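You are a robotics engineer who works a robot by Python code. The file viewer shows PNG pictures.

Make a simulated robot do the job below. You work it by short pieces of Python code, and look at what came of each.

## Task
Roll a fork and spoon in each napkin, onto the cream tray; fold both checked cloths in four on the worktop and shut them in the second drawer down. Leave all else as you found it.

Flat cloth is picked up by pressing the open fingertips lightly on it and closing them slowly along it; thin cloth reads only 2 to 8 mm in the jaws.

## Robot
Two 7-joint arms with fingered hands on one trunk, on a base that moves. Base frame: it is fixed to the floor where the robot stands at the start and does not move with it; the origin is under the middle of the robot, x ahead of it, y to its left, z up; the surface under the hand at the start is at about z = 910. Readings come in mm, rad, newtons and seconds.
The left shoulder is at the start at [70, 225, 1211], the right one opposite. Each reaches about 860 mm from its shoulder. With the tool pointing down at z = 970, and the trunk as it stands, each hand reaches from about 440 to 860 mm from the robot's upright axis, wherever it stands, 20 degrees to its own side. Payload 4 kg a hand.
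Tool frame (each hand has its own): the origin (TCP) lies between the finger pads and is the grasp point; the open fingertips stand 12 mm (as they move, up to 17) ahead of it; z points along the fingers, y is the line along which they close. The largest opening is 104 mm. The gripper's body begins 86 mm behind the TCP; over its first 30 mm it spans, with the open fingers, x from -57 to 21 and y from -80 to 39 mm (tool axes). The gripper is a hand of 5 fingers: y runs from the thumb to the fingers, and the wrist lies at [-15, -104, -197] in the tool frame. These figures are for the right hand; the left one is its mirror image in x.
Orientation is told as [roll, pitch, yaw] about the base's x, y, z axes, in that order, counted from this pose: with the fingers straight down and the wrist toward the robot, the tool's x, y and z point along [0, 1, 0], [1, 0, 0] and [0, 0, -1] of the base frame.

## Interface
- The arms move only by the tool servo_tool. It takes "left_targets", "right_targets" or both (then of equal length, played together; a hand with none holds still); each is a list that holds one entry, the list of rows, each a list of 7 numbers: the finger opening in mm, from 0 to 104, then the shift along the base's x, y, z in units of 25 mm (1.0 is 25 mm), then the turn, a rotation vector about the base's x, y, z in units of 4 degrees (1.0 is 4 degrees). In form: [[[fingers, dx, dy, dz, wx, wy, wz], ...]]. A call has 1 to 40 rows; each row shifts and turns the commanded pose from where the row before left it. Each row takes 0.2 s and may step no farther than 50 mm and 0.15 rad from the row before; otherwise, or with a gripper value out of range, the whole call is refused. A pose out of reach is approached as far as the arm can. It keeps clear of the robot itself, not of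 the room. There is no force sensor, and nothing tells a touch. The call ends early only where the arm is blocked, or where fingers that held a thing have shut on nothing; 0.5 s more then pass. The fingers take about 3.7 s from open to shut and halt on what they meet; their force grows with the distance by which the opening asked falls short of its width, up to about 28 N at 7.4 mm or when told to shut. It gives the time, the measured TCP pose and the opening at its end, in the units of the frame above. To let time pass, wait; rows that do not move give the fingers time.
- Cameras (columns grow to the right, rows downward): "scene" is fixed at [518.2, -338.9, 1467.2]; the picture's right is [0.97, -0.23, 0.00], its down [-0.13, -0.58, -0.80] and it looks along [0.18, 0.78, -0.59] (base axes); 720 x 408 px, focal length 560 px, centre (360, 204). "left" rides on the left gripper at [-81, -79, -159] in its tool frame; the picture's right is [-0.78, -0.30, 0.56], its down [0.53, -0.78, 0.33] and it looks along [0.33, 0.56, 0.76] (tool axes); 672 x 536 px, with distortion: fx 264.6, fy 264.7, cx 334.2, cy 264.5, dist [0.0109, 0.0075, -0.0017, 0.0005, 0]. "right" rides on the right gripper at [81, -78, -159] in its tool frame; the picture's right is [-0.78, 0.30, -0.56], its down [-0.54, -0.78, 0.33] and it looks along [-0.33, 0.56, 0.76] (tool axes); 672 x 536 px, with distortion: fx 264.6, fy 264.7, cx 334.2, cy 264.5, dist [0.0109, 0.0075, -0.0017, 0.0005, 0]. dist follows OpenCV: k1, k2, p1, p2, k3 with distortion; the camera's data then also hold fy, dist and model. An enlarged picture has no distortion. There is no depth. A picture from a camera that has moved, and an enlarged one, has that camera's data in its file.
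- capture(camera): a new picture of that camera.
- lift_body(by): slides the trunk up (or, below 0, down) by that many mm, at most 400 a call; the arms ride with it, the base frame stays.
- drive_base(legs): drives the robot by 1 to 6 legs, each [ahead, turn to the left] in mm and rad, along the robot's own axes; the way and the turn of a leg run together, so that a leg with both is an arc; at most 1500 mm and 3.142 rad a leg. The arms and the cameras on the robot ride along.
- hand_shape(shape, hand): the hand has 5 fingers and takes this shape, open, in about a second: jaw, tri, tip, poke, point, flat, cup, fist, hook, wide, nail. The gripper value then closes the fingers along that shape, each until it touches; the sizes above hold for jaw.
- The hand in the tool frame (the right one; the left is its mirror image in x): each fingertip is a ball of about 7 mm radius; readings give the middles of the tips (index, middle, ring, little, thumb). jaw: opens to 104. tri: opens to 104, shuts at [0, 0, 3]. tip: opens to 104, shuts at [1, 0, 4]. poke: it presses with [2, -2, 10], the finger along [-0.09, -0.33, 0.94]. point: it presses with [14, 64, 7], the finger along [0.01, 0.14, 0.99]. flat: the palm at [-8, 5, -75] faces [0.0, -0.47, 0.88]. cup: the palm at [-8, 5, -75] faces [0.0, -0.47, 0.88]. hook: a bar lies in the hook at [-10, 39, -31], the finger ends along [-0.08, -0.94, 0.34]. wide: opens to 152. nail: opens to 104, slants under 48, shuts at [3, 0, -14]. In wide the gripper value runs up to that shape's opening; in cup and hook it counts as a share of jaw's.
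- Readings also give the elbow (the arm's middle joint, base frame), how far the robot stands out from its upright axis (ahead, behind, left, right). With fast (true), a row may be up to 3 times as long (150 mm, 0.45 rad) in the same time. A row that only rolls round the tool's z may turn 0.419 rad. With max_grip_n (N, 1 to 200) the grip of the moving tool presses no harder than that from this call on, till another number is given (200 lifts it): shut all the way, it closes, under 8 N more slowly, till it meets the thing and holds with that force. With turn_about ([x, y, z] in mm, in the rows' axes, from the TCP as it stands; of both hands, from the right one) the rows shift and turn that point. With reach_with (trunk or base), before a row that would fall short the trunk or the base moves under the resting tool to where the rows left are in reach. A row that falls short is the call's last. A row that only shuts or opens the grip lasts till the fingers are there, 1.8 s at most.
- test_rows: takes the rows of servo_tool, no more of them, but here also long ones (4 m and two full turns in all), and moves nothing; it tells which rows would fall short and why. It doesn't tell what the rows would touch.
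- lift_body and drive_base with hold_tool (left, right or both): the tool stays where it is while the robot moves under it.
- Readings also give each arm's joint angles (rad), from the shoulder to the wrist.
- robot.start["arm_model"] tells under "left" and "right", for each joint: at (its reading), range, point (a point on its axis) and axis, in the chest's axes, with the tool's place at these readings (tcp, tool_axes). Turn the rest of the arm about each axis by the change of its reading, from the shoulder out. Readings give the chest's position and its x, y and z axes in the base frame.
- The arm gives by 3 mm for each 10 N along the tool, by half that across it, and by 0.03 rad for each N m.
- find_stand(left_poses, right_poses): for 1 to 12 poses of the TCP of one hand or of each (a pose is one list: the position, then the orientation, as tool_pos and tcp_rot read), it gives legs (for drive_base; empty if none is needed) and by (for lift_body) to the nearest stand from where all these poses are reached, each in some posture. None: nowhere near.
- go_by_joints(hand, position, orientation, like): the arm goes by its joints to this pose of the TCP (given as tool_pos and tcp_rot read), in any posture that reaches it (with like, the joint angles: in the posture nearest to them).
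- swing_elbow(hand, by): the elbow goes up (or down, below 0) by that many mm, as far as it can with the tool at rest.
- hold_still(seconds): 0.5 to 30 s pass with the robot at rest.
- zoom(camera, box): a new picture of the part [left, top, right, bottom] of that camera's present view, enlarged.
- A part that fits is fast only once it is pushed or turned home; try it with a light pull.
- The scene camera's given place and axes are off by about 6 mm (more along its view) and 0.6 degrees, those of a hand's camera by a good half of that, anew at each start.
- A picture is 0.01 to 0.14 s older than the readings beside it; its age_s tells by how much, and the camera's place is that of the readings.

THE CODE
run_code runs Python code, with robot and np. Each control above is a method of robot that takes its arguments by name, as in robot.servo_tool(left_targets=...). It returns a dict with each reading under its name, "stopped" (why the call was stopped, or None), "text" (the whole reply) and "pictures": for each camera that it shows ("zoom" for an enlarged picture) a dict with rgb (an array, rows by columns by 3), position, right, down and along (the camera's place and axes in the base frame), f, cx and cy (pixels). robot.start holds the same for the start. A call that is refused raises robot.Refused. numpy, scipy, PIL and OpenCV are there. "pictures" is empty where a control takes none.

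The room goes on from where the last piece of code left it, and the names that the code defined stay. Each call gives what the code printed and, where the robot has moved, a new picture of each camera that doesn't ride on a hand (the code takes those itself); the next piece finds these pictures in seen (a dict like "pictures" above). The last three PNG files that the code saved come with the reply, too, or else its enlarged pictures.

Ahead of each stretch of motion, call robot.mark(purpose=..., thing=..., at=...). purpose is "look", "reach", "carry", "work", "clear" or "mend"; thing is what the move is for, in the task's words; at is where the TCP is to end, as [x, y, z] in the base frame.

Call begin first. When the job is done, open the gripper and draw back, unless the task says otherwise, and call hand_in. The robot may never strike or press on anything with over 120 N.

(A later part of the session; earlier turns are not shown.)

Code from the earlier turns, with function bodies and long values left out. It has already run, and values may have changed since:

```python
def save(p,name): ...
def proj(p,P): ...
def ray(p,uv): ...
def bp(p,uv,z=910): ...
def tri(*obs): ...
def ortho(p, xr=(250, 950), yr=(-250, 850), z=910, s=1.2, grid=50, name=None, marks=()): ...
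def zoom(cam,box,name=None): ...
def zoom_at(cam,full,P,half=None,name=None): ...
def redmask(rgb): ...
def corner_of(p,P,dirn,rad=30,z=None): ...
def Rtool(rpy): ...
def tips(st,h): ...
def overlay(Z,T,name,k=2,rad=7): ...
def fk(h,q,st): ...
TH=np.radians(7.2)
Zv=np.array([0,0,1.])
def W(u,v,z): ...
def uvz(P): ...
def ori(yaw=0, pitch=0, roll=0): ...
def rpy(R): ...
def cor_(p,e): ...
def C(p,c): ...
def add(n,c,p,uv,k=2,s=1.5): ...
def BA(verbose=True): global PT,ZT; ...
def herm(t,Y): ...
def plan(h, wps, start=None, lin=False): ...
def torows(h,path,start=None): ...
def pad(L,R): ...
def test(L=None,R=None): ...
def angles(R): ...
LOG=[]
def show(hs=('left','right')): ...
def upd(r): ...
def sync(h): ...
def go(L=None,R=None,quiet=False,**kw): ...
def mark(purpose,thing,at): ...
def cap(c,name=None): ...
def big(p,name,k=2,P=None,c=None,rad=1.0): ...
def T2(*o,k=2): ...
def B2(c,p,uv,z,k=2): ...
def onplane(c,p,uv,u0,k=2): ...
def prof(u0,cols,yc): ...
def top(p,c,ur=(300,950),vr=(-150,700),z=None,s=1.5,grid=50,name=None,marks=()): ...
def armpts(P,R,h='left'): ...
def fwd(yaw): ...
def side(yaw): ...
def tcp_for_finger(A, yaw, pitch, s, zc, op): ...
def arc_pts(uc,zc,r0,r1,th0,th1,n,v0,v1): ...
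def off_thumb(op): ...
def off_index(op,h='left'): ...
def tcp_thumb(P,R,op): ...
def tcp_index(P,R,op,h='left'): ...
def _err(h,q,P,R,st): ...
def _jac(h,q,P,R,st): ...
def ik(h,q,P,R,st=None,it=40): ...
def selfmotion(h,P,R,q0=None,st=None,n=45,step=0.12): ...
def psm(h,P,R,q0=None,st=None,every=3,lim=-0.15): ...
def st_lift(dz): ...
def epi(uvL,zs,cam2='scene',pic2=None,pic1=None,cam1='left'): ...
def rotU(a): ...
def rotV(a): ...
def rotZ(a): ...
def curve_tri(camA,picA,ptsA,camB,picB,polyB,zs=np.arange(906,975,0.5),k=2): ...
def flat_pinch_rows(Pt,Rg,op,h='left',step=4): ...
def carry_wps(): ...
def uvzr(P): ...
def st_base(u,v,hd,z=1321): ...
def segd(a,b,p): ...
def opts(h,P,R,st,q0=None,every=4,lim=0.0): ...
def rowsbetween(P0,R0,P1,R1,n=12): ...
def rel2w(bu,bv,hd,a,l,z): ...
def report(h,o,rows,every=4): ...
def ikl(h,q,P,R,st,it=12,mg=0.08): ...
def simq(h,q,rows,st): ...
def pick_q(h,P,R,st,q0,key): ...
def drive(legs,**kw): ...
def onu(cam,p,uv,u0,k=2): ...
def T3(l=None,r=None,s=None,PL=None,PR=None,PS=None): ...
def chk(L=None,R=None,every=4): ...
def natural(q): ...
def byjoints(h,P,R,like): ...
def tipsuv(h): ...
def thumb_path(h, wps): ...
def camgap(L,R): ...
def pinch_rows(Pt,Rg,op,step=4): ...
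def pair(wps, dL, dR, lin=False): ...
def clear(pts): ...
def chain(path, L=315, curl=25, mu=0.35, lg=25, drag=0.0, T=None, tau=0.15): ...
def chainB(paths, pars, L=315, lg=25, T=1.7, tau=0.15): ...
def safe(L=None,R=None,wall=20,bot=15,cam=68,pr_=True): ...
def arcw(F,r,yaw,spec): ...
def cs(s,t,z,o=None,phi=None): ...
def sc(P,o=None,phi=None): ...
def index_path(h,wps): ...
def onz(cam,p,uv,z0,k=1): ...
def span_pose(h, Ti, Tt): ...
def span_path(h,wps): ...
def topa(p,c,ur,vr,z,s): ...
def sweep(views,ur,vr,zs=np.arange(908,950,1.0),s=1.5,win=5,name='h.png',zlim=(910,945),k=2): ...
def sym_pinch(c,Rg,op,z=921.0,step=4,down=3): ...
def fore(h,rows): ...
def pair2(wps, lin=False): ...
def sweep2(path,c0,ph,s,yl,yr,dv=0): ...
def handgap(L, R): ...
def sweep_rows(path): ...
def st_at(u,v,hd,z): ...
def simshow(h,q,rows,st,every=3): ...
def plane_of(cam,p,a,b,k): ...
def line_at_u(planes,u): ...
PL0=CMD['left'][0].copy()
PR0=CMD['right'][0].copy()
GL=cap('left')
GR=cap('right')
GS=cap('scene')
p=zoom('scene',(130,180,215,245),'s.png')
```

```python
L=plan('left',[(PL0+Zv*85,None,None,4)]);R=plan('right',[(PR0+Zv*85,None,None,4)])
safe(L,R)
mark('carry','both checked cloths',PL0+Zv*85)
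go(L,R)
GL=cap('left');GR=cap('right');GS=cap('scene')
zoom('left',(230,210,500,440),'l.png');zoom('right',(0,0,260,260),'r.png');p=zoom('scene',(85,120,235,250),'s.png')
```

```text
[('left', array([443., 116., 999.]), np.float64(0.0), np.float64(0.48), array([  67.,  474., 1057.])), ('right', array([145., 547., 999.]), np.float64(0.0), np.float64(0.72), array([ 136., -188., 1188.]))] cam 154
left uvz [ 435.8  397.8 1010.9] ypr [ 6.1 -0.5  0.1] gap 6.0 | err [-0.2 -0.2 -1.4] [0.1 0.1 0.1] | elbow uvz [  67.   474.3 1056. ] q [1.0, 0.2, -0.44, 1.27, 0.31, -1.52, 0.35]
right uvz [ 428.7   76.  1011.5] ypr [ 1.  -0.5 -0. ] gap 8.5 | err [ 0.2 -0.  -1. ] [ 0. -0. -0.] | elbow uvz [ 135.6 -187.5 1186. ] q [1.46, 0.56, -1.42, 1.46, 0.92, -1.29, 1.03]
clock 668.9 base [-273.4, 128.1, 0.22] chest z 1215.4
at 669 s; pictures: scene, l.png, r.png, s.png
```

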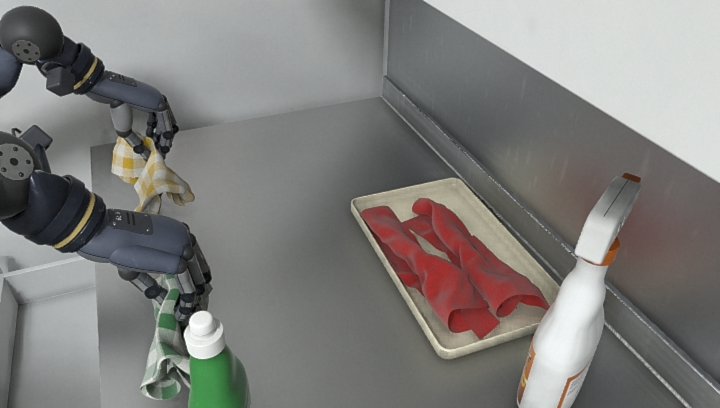

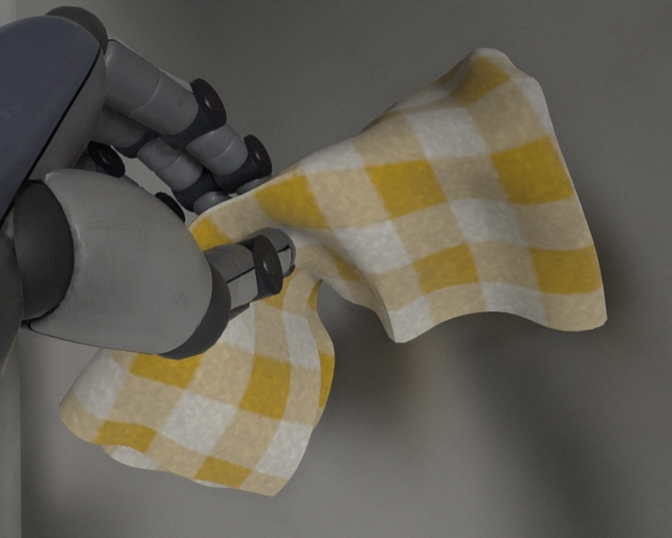

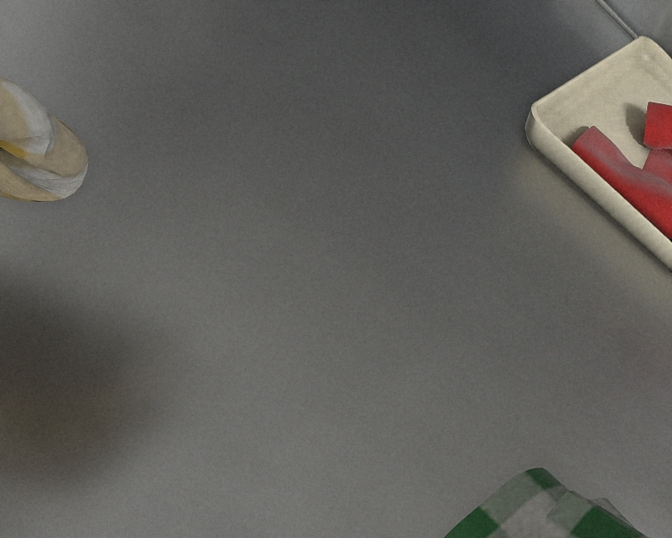

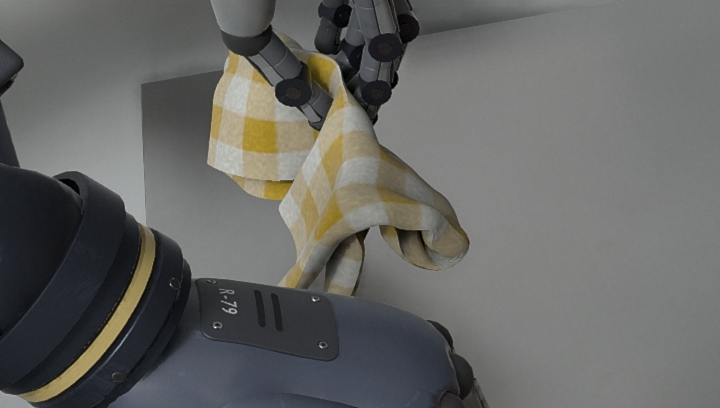

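```python
for s in LOG[-22:]:
    b=s['robot x, y, heading']
    print(s['clock'],'base',np.round(uvz(np.array([b[0],b[1],0]))[:2]),round(np.degrees(b[2]-TH),1),'chest',s['chest position'][2],'L',np.round(uvz(np.array(s['left_tool_pos']))),s['left_finger_gap'],'elb',np.round(uvz(np.array(s['left_elbow']))),'R',np.round(uvz(np.array(s['right_tool_pos']))),s['stands out'])
L1=plan('left',[(W(330,440,1012),ori(3,-0.5),None,4),(W(238,468,985),ori(0,-0.5),None,4),(W(238,468,700),None,None,9)])
R1=plan('right',[(W(320,170,1012),ori(35,-0.5),None,5),(W(222,275,985),ori(80,-0.5),None,7),(W(222,275,700),ori(90,-0.5),None,9)])
chk(L1,R1,2); print(camgap(*pad(L1,R1)),handgap(L1,R1))
```

```text
590.8 base [ -1. 182.] 5.6 chest 1325.2 L [ 616.  534. 1096.] 13.1 elb [ 258.  552. 1111.] R [ 645.  307. 1096.] [710.0, 270.0, 410.0, 310.0]
599.5 base [ -1. 182.] 5.6 chest 1325.5 L [ 616.  535. 1096.] 13.1 elb [ 275.  489. 1097.] R [ 645.  308. 1096.] [710.0, 270.0, 350.0, 310.0]
600.8 base [ -1. 182.] 5.5 chest 1325.8 L [413. 510. 946.] 13.1 elb [  31.  488. 1004.] R [443. 282. 946.] [500.0, 270.0, 360.0, 340.0]
604.6 base [ -2. 182.] 5.6 chest 1325.7 L [410. 509. 987.] 48.8 elb [  48.  521. 1013.] R [438. 282. 988.] [510.0, 270.0, 400.0, 350.0]
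608.5 base [ -1. 182.] 5.6 chest 1325.6 L [560. 401. 955.] 58.2 elb [ 262.  524. 1099.] R [424. 399. 955.] [640.0, 270.0, 380.0, 310.0]
614.5 base [ -1. 182.] 5.6 chest 1326.6 L [559. 400. 924.] 12.9 elb [ 257.  520. 1094.] R [423. 396. 925.] [640.0, 270.0, 380.0, 310.0]
616.8 base [ -1. 182.] 5.6 chest 1321.7 L [ 560.  431. 1056.] 9.0 elb [ 279.  560. 1137.] R [ 423.  427. 1056.] [650.0, 270.0, 420.0, 310.0]
620.1 base [ -1. 182.] 5.5 chest 1325.5 L [581. 248. 946.] 9.0 elb [ 297.  460. 1113.] R [443. 245. 946.] [650.0, 270.0, 320.0, 430.0]
624.0 base [ -1. 182.] 5.6 chest 1325.3 L [574. 245. 990.] 53.4 elb [ 306.  461. 1125.] R [425. 216. 996.] [640.0, 270.0, 320.0, 490.0]
627.5 base [ -1. 182.] 5.6 chest 1325.2 L [609. 335. 922.] 11.3 elb [ 257.  502. 1085.] R [ 445.  106. 1000.] [680.0, 270.0, 370.0, 500.0]
635.2 base [ -1. 182.] 5.6 chest 1325.5 L [432. 406. 962.] 78.4 elb [  70.  499. 1007.] R [ 445.  106. 1000.] [520.0, 270.0, 370.0, 500.0]
637.2 base [-255.  161.] 5.4 chest 1325.5 L [175. 380. 961.] 79.8 elb [-188.  474. 1007.] R [188.  81. 999.] [530.0, 270.0, 370.0, 500.0]
639.2 base [-255.  161.] 5.4 chest 1215.5 L [173. 379. 853.] 79.8 elb [-187.  474.  897.] R [187.  81. 891.] [520.0, 270.0, 370.0, 500.0]
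641.9 base [-255.  161.] 5.4 chest 1215.4 L [304. 402. 697.] 30.6 elb [-193.  422.  887.] R [187.  81. 890.] [620.0, 270.0, 310.0, 500.0]
645.0 base [-255.  161.] 5.4 chest 1215.4 L [333. 403. 653.] 0.0 elb [-145.  407.  892.] R [187.  81. 890.] [640.0, 270.0, 310.0, 500.0]
646.5 base [-255.  161.] 5.4 chest 1215.5 L [298. 402. 653.] 0.0 elb [-182.  408.  887.] R [187.  81. 890.] [600.0, 270.0, 310.0, 500.0]
649.6 base [-255.  161.] 5.4 chest 1215.4 L [ 53. 399. 652.] 0.0 elb [-394.  393.  940.] R [186.  80. 890.] [500.0, 270.0, 310.0, 510.0]
654.3 base [-255.  161.] 5.4 chest 1215.5 L [200. 404. 849.] 49.0 elb [-210.  498.  904.] R [186.  81. 890.] [540.0, 270.0, 400.0, 500.0]
657.1 base [-255.  161.] 5.4 chest 1215.7 L [439. 398. 974.] 64.9 elb [  57.  477. 1043.] R [428.  76. 974.] [790.0, 270.0, 360.0, 450.0]
664.2 base [-255.  161.] 5.4 chest 1215.7 L [435. 398. 927.] 10.1 elb [  44.  473. 1021.] R [428.  76. 927.] [770.0, 270.0, 360.0, 450.0]
666.5 base [-255.  161.] 5.4 chest 1215.4 L [437. 398. 981.] 6.0 elb [  59.  474. 1043.] R [429.  76. 982.] [770.0, 270.0, 360.0, 450.0]
668.9 base [-255.  161.] 5.4 chest 1215.4 L [ 436.  398. 1011.] 6.0 elb [  67.  474. 1056.] R [ 429.   76. 1012.] [760.0, 270.0, 360.0, 460.0]
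left
  tcp [ 395.  415. 1012.] elb [  43.  498. 1034.] wr [ 288.  421. 1208.] q [ 0.9  0.3 -0.4  1.5  0.4 -1.6  0.3] m 0.40 j6 e 0.000 gaps [478.  92. 999.]
  tcp [ 330.  440. 1012.] elb [   2.  533. 1007.] wr [ 223.  449. 1208.] q [ 0.8  0.4 -0.3  1.8  0.4 -1.7  0.3] m 0.29 j6 e 0.000 gaps [526.  57. 999.]
  tcp [ 272.  458. 1004.] elb [-43. 558. 986.] wr [ 165.  471. 1200.] q [ 0.6  0.5 -0.2  2.   0.5 -1.8  0.3] m 0.24 j6 e 0.000 gaps [567.  32. 999.]
  tcp [238. 468. 985.] elb [-80. 571. 972.] wr [ 132.  483. 1181.] q [ 0.5  0.5 -0.2  2.1  0.6 -1.7  0.3] m 0.26 j6 e 0.000 gaps [588.  19. 999.]
  tcp [238. 468. 937.] elb [-109.  567.  956.] wr [ 132.  483. 1133.] q [ 0.4  0.5 -0.2  2.1  0.5 -1.6  0.3] m 0.40 j6 e 0.000 gaps [580.  23. 999.]
  tcp [238. 468. 853.] elb [-148.  554.  936.] wr [ 132.  483. 1050.] q [ 0.2  0.5 -0.2  2.   0.4 -1.4  0.3] m 0.56 j4 e 0.000 gaps [570.  36. 999.]
  tcp [238. 468. 767.] elb [-171.  538.  923.] wr [132. 483. 963.] q [ 0.1  0.5 -0.2  1.8  0.3 -1.1  0.2] m 0.74 j4 e 0.000 gaps [569.  52. 999.]
  tcp [238. 468. 709.] elb [-176.  525.  916.] wr [132. 483. 905.] q [ 0.1  0.4 -0.3  1.6  0.3 -0.9  0.2] m 0.83 j2 e 0.000 gaps [570.  65. 999.]
  tcp [238. 468. 700.] elb [-176.  523.  915.] wr [132. 483. 896.] q [ 0.1  0.4 -0.3  1.6  0.3 -0.9  0.2] m 0.82 j2 e 0.000 gaps [571.  67. 999.]
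right
  tcp [ 399.  101. 1012.] elb [ 133. -195. 1184.] wr [ 297.   68. 1209.] q [ 1.5  0.6 -1.4  1.6  0.9 -1.3  1. ] m 0.75 j6 e 0.000 gaps [173. 538. 999.]
  tcp [ 342.  149. 1012.] elb [ 132. -196. 1181.] wr [ 255.   88. 1209.] q [ 1.4  0.6 -1.4  1.7  1.  -1.2  0.8] m 0.79 j4 e 0.000 gaps [206. 518. 999.]
  tcp [ 302.  188. 1011.] elb [ 135. -188. 1179.] wr [ 233.  106. 1208.] q [ 1.4  0.6 -1.4  1.8  1.1 -1.1  0.6] m 0.73 j4 e 0.000 gaps [223. 500. 999.]
  tcp [ 265.  228. 1006.] elb [ 142. -169. 1174.] wr [ 221.  130. 1202.] q [ 1.4  0.5 -1.4  1.8  1.2 -1.1  0.4] m 0.72 j4 e 0.000 gaps [231. 476. 999.]
  tcp [234. 261. 997.] elb [ 148. -147. 1168.] wr [ 215.  156. 1193.] q [ 1.4  0.4 -1.4  1.8  1.3 -1.   0.2] m 0.75 j4 e 0.000 gaps [233. 450. 999.]
  tcp [222. 275. 985.] elb [ 150. -134. 1160.] wr [ 218.  168. 1181.] q [ 1.4  0.4 -1.4  1.7  1.4 -1.   0. ] m 0.79 j2 e 0.000 gaps [230. 438. 999.]
  tcp [222. 275. 941.] elb [ 145. -132. 1136.] wr [ 225.  168. 1137.] q [ 1.3  0.4 -1.5  1.7  1.4 -0.9 -0.1] m 0.78 j2 e 0.000 gaps [220. 438. 999.]
  tcp [222. 275. 858.] elb [ 134. -124. 1095.] wr [ 231.  168. 1054.] q [ 1.2  0.3 -1.5  1.5  1.4 -0.8 -0.3] m 0.75 j2 e 0.000 gaps [212. 438. 999.]
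  tcp [222. 275. 769.] elb [ 117. -106. 1053.] wr [235. 169. 966.] q [ 1.   0.3 -1.6  1.3  1.4 -0.7 -0.5] m 0.69 j2 e 0.000 gaps [216. 437. 999.]
  tcp [222. 275. 709.] elb [ 101.  -84. 1024.] wr [237. 169. 905.] q [ 0.9  0.2 -1.6  1.2  1.5 -0.6 -0.7] m 0.62 j2 e 0.000 gaps [226. 437. 999.]
  tcp [222. 275. 700.] elb [  98.  -80. 1019.] wr [237. 169. 896.] q [ 0.9  0.2 -1.6  1.1  1.5 -0.6 -0.7] m 0.60 j2 e 0.000 gaps [227. 437. 999.]
156.1242895397261 47
at 669 s; pictures: none, as the robot has not moved
```

```python
zoom('scene',(100,268,260,408),'s.png');zoom('right',(170,200,460,440),'r.png');GL=cap('left');big(GL,'l.png',2)
```

```text
at 669 s; pictures: s.png, r.png, l.png
```

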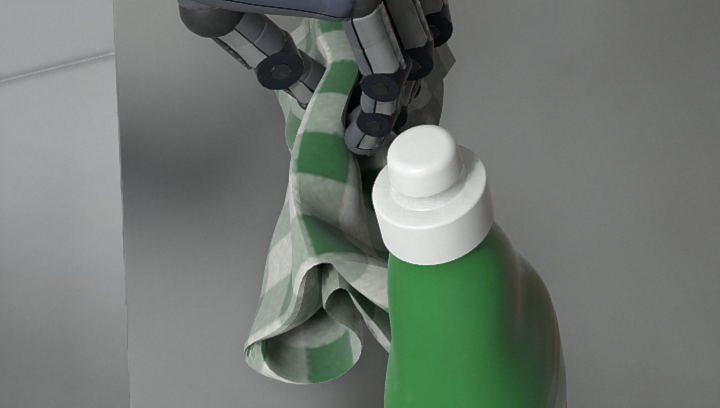

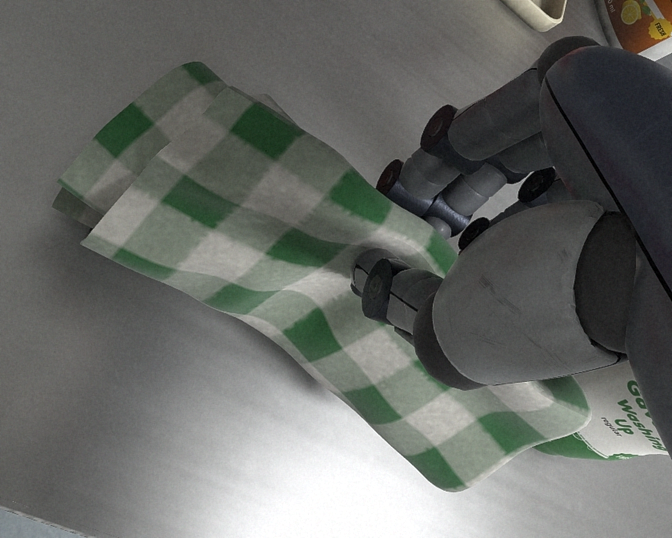

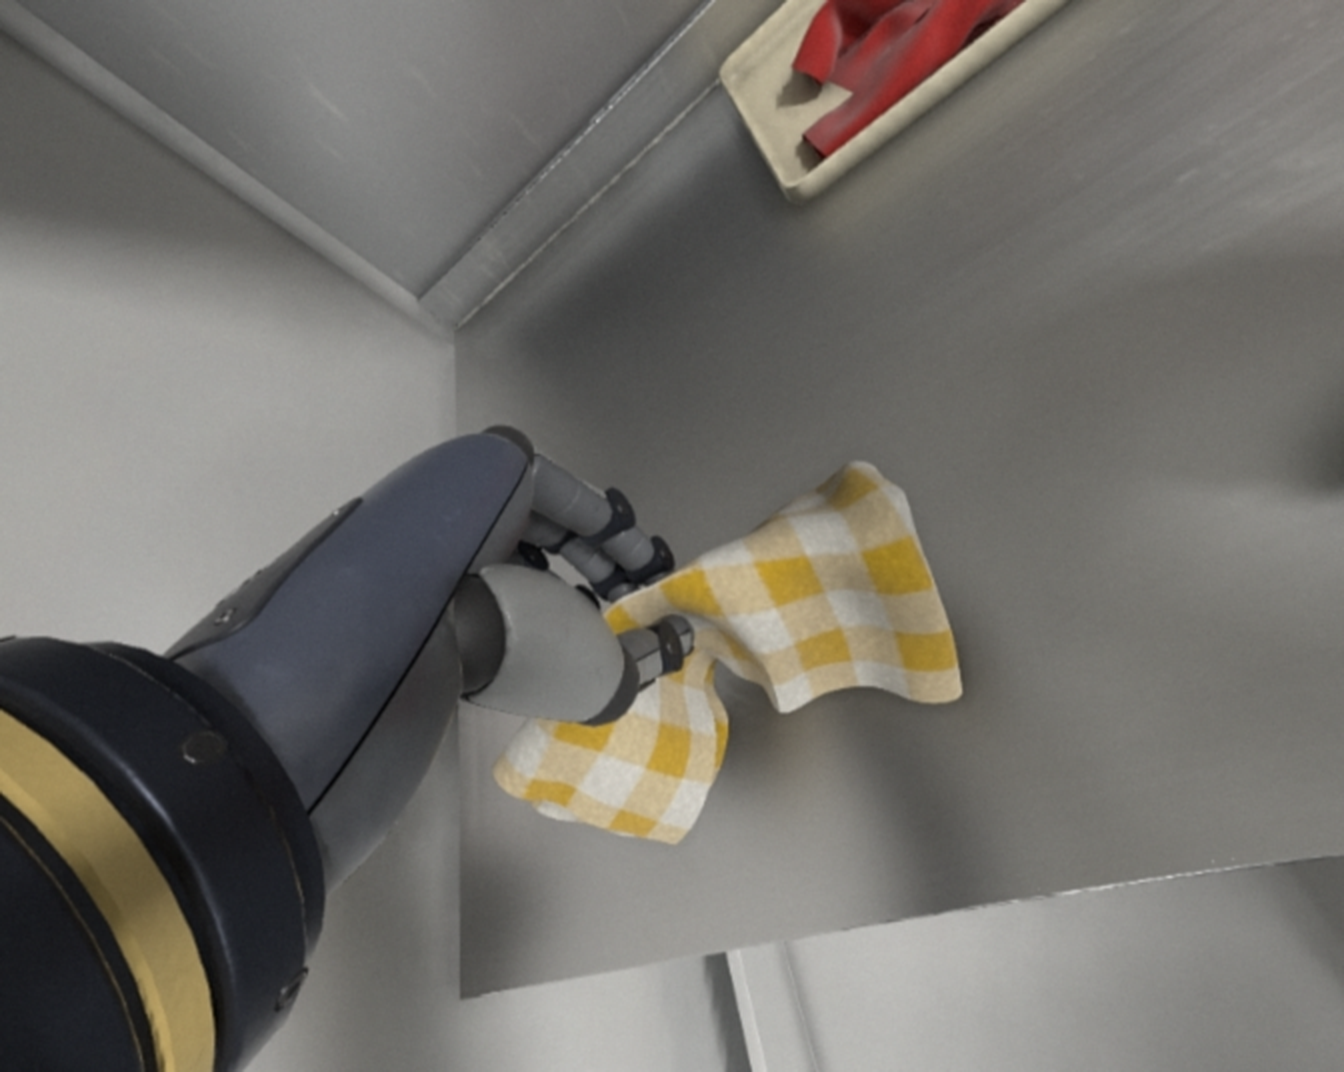

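```python
L1=plan('left',[(W(335,412,1012),ori(6,-0.5),None,5),(W(248,432,975),ori(5,-0.5),None,5),(W(240,452,850),ori(2,-0.5),None,4),(W(240,458,722),ori(0,-0.5),None,6)])
R1=plan('right',[(W(330,155,1012),ori(24,-0.5),None,5),(W(236,240,975),ori(54,-0.5),None,5),(W(228,260,850),ori(70,-0.5),None,4),(W(238,265,722),ori(90,-0.5),None,6)])
chk(L1,R1,2); print(handgap(L1,R1)); safe(L1,R1)
t=robot.test_rows(left_targets=[torows('left',L1)],right_targets=[torows('right',R1)]);print(t['text'][:600])
```

```text
left
  tcp [ 409.  402. 1012.] elb [  53.  486. 1041.] wr [ 302.  405. 1208.] q [ 0.9  0.2 -0.4  1.4  0.3 -1.6  0.4] m 0.42 j6 e 0.000 gaps [460. 104. 999.]
  tcp [ 358.  409. 1012.] elb [  25.  506. 1015.] wr [ 250.  413. 1208.] q [ 0.8  0.3 -0.4  1.7  0.4 -1.7  0.4] m 0.30 j6 e 0.000 gaps [484.  84. 999.]
  tcp [ 315.  415. 1010.] elb [  1. 521. 998.] wr [ 207.  419. 1206.] q [ 0.7  0.4 -0.4  1.8  0.4 -1.8  0.4] m 0.23 j6 e 0.000 gaps [506.  69. 999.]
  tcp [273. 424. 997.] elb [-32. 536. 979.] wr [ 165.  429. 1193.] q [ 0.6  0.4 -0.3  2.   0.4 -1.8  0.5] m 0.19 j6 e 0.000 gaps [529.  54. 999.]
  tcp [248. 432. 975.] elb [-64. 547. 965.] wr [ 141.  438. 1171.] q [ 0.5  0.5 -0.3  2.1  0.4 -1.8  0.5] m 0.23 j6 e 0.000 gaps [544.  43. 999.]
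  tcp [242. 443. 919.] elb [-106.  553.  948.] wr [ 135.  451. 1116.] q [ 0.4  0.5 -0.3  2.1  0.4 -1.6  0.4] m 0.41 j6 e 0.000 gaps [549.  37. 999.]
  tcp [240. 452. 850.] elb [-143.  553.  936.] wr [ 133.  463. 1046.] q [ 0.2  0.5 -0.3  2.   0.4 -1.4  0.4] m 0.55 j4 e 0.000 gaps [552.  37. 999.]
  tcp [240. 455. 794.] elb [-161.  546.  929.] wr [134. 468. 990.] q [ 0.2  0.5 -0.3  1.8  0.3 -1.2  0.3] m 0.67 j4 e 0.000 gaps [555.  44. 999.]
  tcp [240. 457. 744.] elb [-169.  538.  924.] wr [134. 472. 940.] q [ 0.1  0.5 -0.3  1.7  0.3 -1.   0.3] m 0.79 j4 e 0.000 gaps [558.  52. 999.]
  tcp [240. 458. 722.] elb [-171.  535.  921.] wr [134. 473. 918.] q [ 0.1  0.5 -0.3  1.7  0.3 -1.   0.3] m 0.86 j4 e 0.000 gaps [560.  55. 999.]
right
  tcp [ 403.   96. 1012.] elb [ 134. -193. 1185.] wr [ 299.   69. 1209.] q [ 1.5  0.6 -1.4  1.6  0.9 -1.3  1. ] m 0.72 j6 e 0.000 gaps [171. 537. 999.]
  tcp [ 353.  136. 1012.] elb [ 132. -195. 1182.] wr [ 256.   89. 1209.] q [ 1.4  0.6 -1.4  1.7  1.  -1.3  1. ] m 0.74 j6 e 0.000 gaps [206. 517. 999.]
  tcp [ 308.  173. 1010.] elb [ 135. -189. 1179.] wr [ 224.  108. 1206.] q [ 1.4  0.6 -1.4  1.8  1.  -1.2  0.9] m 0.69 j4 e 0.000 gaps [228. 498. 999.]
  tcp [262. 213. 997.] elb [ 139. -175. 1171.] wr [ 194.  130. 1193.] q [ 1.4  0.5 -1.5  1.9  1.  -1.2  0.8] m 0.63 j4 e 0.000 gaps [242. 476. 999.]
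  tcp [236. 240. 975.] elb [ 142. -162. 1159.] wr [ 186.  145. 1171.] q [ 1.4  0.5 -1.5  1.9  1.  -1.1  0.6] m 0.63 j4 e 0.000 gaps [240. 461. 999.]
  tcp [230. 253. 919.] elb [ 138. -153. 1132.] wr [ 194.  152. 1116.] q [ 1.3  0.4 -1.5  1.8  1.  -0.9  0.5] m 0.72 j4 e 0.000 gaps [228. 454. 999.]
  tcp [228. 260. 850.] elb [ 132. -142. 1102.] wr [ 206.  155. 1046.] q [ 1.2  0.4 -1.6  1.7  1.1 -0.8  0.2] m 0.80 j2 e 0.000 gaps [219. 451. 999.]
  tcp [231. 263. 794.] elb [ 128. -125. 1083.] wr [224. 156. 990.] q [ 1.1  0.3 -1.7  1.5  1.2 -0.6 -0.1] m 0.75 j2 e 0.000 gaps [211. 450. 999.]
  tcp [236. 264. 744.] elb [ 121. -102. 1059.] wr [244. 158. 940.] q [ 1.1  0.3 -1.7  1.3  1.5 -0.6 -0.5] m 0.67 j2 e 0.000 gaps [208. 448. 999.]
  tcp [238. 265. 722.] elb [ 115.  -89. 1045.] wr [253. 159. 918.] q [ 1.   0.2 -1.7  1.2  1.6 -0.6 -0.7] m 0.63 j2 e 0.000 gaps [209. 447. 999.]
68
[('left', array([453.,  36., 999.]), np.float64(0.0), np.float64(0.19), array([-171.,  535.,  921.])), ('right', array([158., 447., 999.]), np.float64(0.0), np.float64(0.62), array([ 115.,  -89., 1045.]))] cam 128
every row is in reach
left fingertips at the last pose, as now bent (base frame): [[192.0, 480.0, 717.0], [190.0, 497.0, 717.0], [184.0, 512.0, 720.0], [182.0, 527.0, 733.0], [175.0, 483.0, 719.0]]
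right fingertips at the last pose, as now bent (base frame): [[196.0, 303.0, 717.0], [212.0, 304.0, 718.0], [229.0, 302.0, 720.0], [244.0, 307.0, 733.0], [202.0, 288.0, 720.0]]
at 669 s; pictures: scene
```

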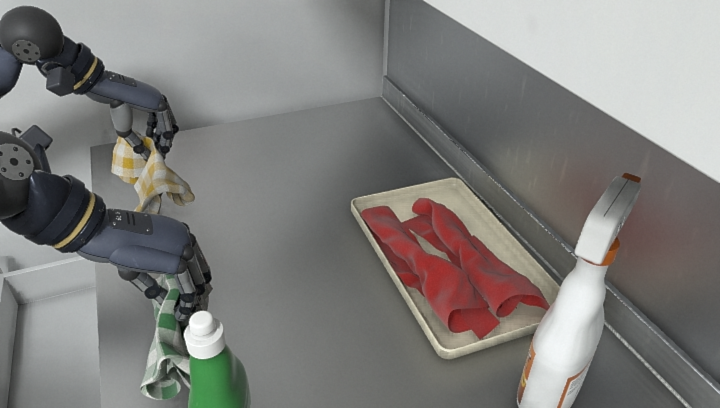

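```python
mark('carry','both checked cloths',W(240,458,722))
go(L1,R1)
GL=cap('left');GR=cap('right');GS=cap('scene')
big(GL,'l.png',2);big(GR,'r.png',2);zoom('scene',(0,220,200,408),'s.png')
```

```text
left uvz [239.6 458.6 720.5] ypr [ 0.3 -0.4 -0.3] gap 6.0 | err [-0.4  0.6 -1.5] [-0.3  0.1  0.3] | elbow uvz [-171.2  535.7  922. ] q [0.12, 0.47, -0.32, 1.65, 0.31, -0.98, 0.28]
right uvz [236.9 265.5 721.4] ypr [90.  -0.5  0.1] gap 8.3 | err [-1.1  0.5 -0.6] [0.  0.1 0. ] | elbow uvz [ 111.8  -88.7 1041. ] q [1.01, 0.23, -1.63, 1.15, 1.59, -0.64, -0.75]
clock 673.8 base [-273.4, 128.1, 0.22] chest z 1215.2
at 675 s; pictures: scene, l.png, r.png, s.png
```

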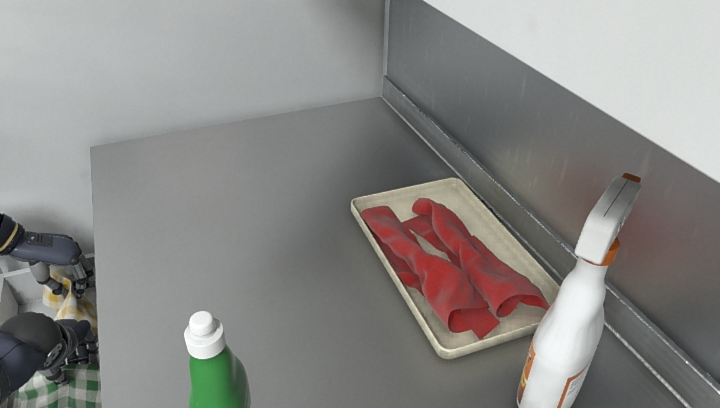

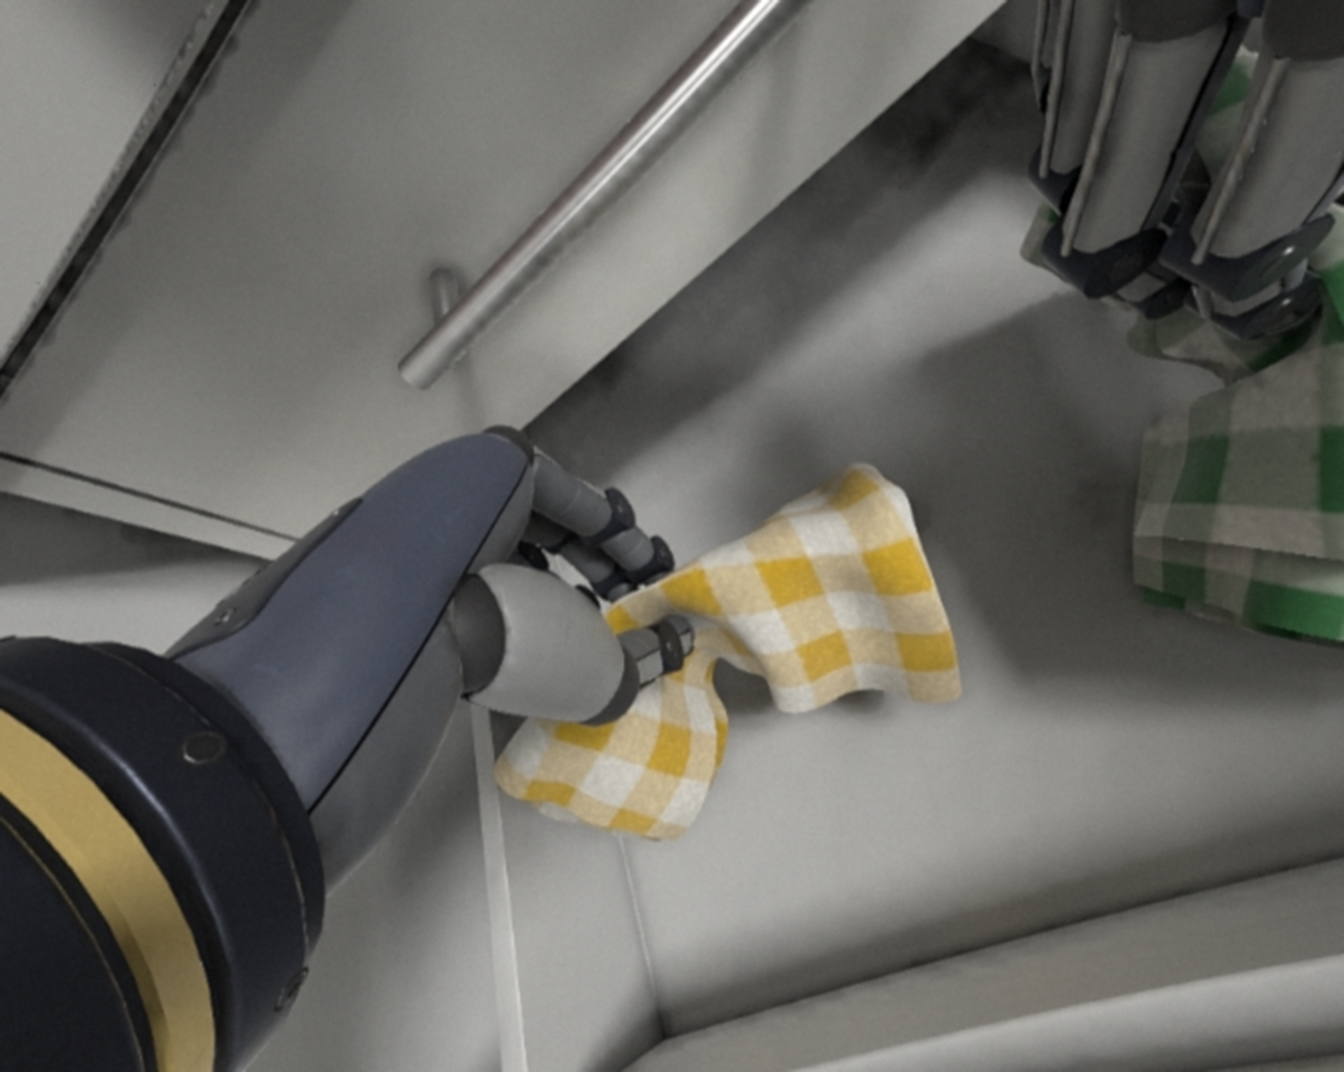

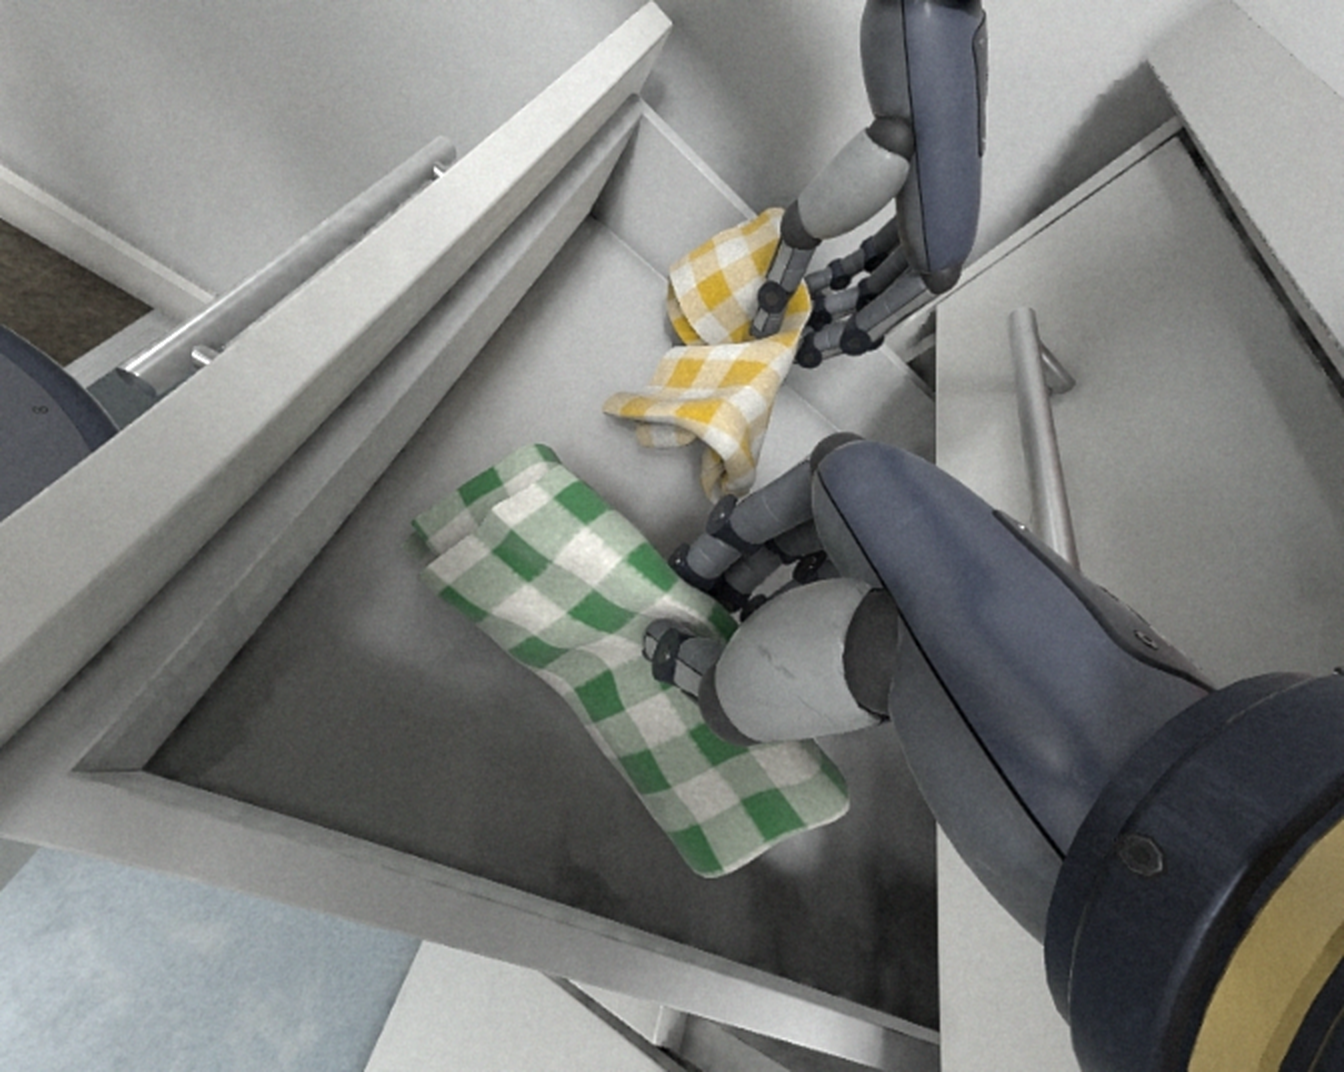

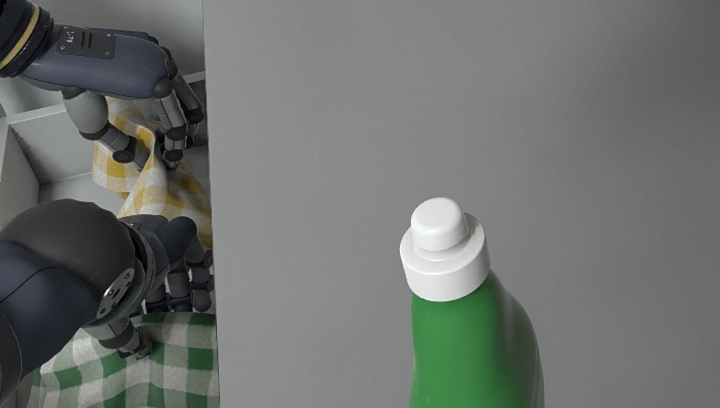

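```python
np.set_printoptions(precision=1,suppress=True)
print('floor corner',T3(l=(665,1038),r=(592,214)))
print('yellow near-right top corner',T3(l=(960,697),r=(603,408)))
print('yellow far-right',T3(l=(865,465),r=(725,503)))
print('yellow near white',T3(l=(785,712),r=(668,348)))
print('yellow left near corner',T3(l=(680,838),r=(668,272)))
print('yellow left end',T3(l=(497,770),r=(778,210)))
for z in (612,617,622):
    print(z,onz('right',GR,(148,768),z,2),onz('right',GR,(592,214),z,2),onz('left',GL,(665,1038),z,2),onz('left',GL,(1340,860),z,2),onz('left',GL,(620,838),z,2))
zoom('right',(270,80,450,270),'r.png');zoom('left',(500,60,672,340),'l.png')
```

```text
floor corner (array([115.5, 570.8, 625.4]), array([0.3, 0.3]))
yellow near-right top corner (array([186.3, 387.5, 662.9]), array([0.6, 0.6]))
yellow far-right (array([269.8, 370.4, 681.3]), array([4.7, 4.7]))
yellow near white (array([201.6, 443.6, 677.1]), array([2.2, 2.2]))
yellow left near corner (array([178.4, 506.3, 673.2]), array([0.3, 0.3]))
yellow left end (array([211.1, 531.6, 737.3]), array([3.7, 3.7]))
612 [120.5 175.7 612. ] [113.9 591.1 612. ] [112.9 581.2 612. ] [115.9 324.8 612. ] [195.7 582.9 612. ]
617 [121.1 175.9 617. ] [114.6 583.5 617. ] [113.7 577.3 617. ] [116.7 325.8 617. ] [195. 579. 617.]
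622 [121.7 176.2 622. ] [115.4 575.9 622. ] [114.6 573.5 622. ] [117.5 326.7 622. ] [194.4 575.1 622. ]
at 675 s; pictures: r.png, l.png
```

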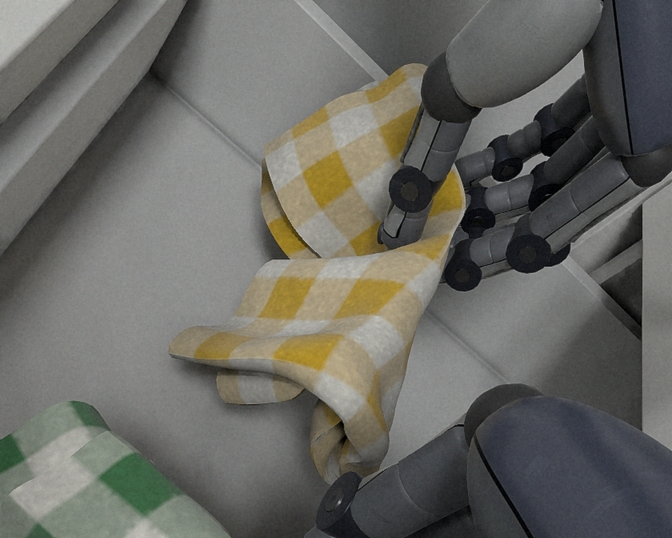

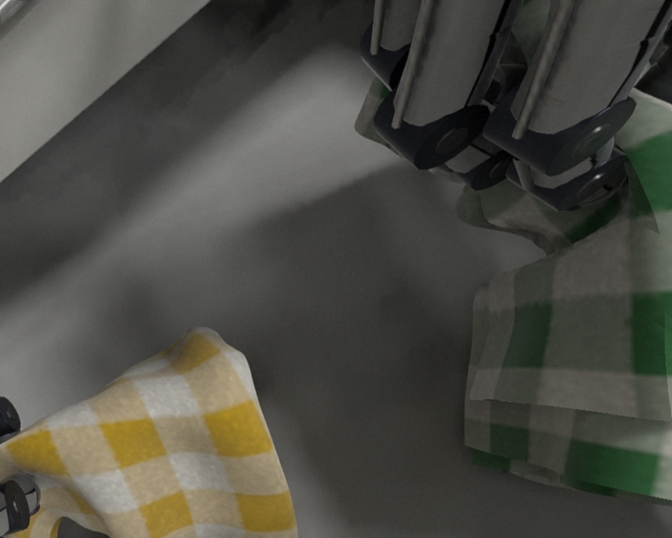

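```python
for z in (650,665,680,695):
    print(z,'far',[np.round(onz('left',GL,q,z,2)[:2]).tolist() for q in [(1137,590),(1147,425),(1130,335),(1022,250),(1230,382),(1340,640)]])
    print(z,'near',[np.round(onz('right',GR,q,z,2)[:2]).tolist() for q in [(412,525),(420,575),(560,685),(705,875),(848,805),(540,445)]])
p=zoom('scene',(0,340,110,408),'s.png');zoom('right',(190,210,440,450),'r.png')
```

```text
650 far [[197.0, 322.0], [246.0, 285.0], [281.0, 266.0], [345.0, 265.0], [246.0, 260.0], [166.0, 295.0]]
650 near [[143.0, 282.0], [156.0, 265.0], [230.0, 251.0], [330.0, 206.0], [418.0, 266.0], [169.0, 353.0]]
665 far [[195.0, 326.0], [240.0, 291.0], [273.0, 273.0], [333.0, 272.0], [240.0, 268.0], [165.0, 301.0]]
665 near [[144.0, 275.0], [156.0, 260.0], [225.0, 247.0], [318.0, 205.0], [401.0, 261.0], [168.0, 342.0]]
680 far [[193.0, 329.0], [235.0, 297.0], [265.0, 280.0], [321.0, 279.0], [234.0, 275.0], [165.0, 306.0]]
680 near [[144.0, 269.0], [156.0, 255.0], [220.0, 243.0], [307.0, 204.0], [383.0, 256.0], [167.0, 331.0]]
695 far [[190.0, 333.0], [229.0, 302.0], [257.0, 287.0], [309.0, 286.0], [229.0, 283.0], [164.0, 311.0]]
695 near [[145.0, 263.0], [156.0, 250.0], [215.0, 239.0], [295.0, 203.0], [366.0, 251.0], [166.0, 320.0]]
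at 675 s; pictures: s.png, r.png
```

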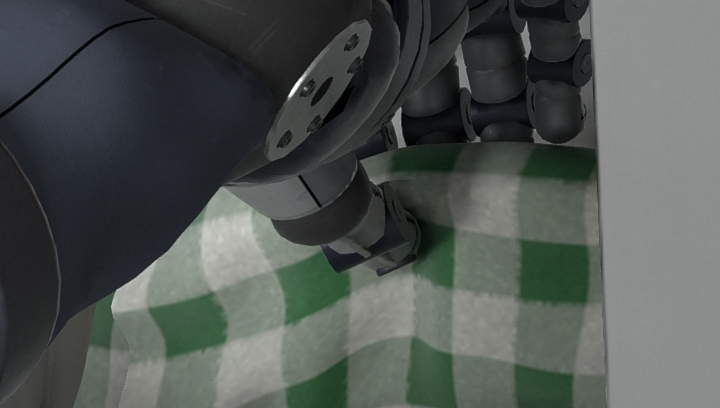

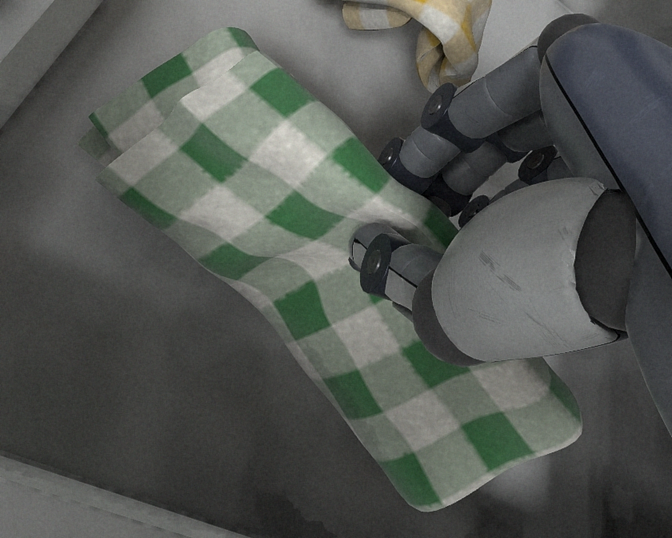

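```python
L2=plan('left',[(W(241,458,694),None,None,2),(W(266,464,660),None,None,5)])
R2=plan('right',[(W(238,267,690),ori(91,-0.5),None,3),(W(236,272,660),ori(97,-0.5),None,4)])
safe(L2,R2);print(handgap(L2,R2));chk(L2,R2,7)
mark('carry','both checked cloths',W(266,464,660))
go(L2,R2)
GL=cap('left');GR=cap('right');GS=cap('scene')
big(GL,'l.png',2);big(GR,'r.png',2);zoom('right',(270,100,460,290),'s.png')
```

```text
[('left', array([558.,  57., 999.]), np.float64(0.0), np.float64(0.8), array([-142.,  517.,  918.])), ('right', array([211., 438., 999.]), np.float64(0.0), np.float64(0.48), array([  88.,  -39., 1007.]))] cam 191
69
left
  tcp [266. 464. 660.] elb [-142.  517.  918.] wr [160. 479. 856.] q [ 0.2  0.4 -0.4  1.4  0.3 -0.8  0.2] m 0.80 j2 e 0.000 gaps [558.  73. 999.]
right
  tcp [236. 272. 660.] elb [  88.  -39. 1007.] wr [264. 168. 856.] q [ 0.9  0.1 -1.5  0.8  1.8 -0.7 -1.2] m 0.48 j2 e 0.000 gaps [227. 438. 999.]
left uvz [265.5 464.4 659.2] ypr [-0.1 -0.4 -0.1] gap 6.0 | err [-0.5  0.4 -0.8] [-0.1  0.1 -0.1] | elbow uvz [-142.2  517.9  919. ] q [0.2, 0.4, -0.37, 1.35, 0.32, -0.78, 0.21]
right uvz [235.3 272.4 659.6] ypr [96.7 -0.3 -0. ] gap 8.5 | err [-0.7  0.4 -0.4] [-0.2 -0.1 -0.3] | elbow uvz [  88.8  -39.4 1007. ] q [0.89, 0.08, -1.55, 0.8, 1.75, -0.71, -1.19]
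clock 676.9 base [-273.4, 128.1, 0.22] chest z 1215.7
at 677 s; pictures: scene, l.png, r.png, s.png
```

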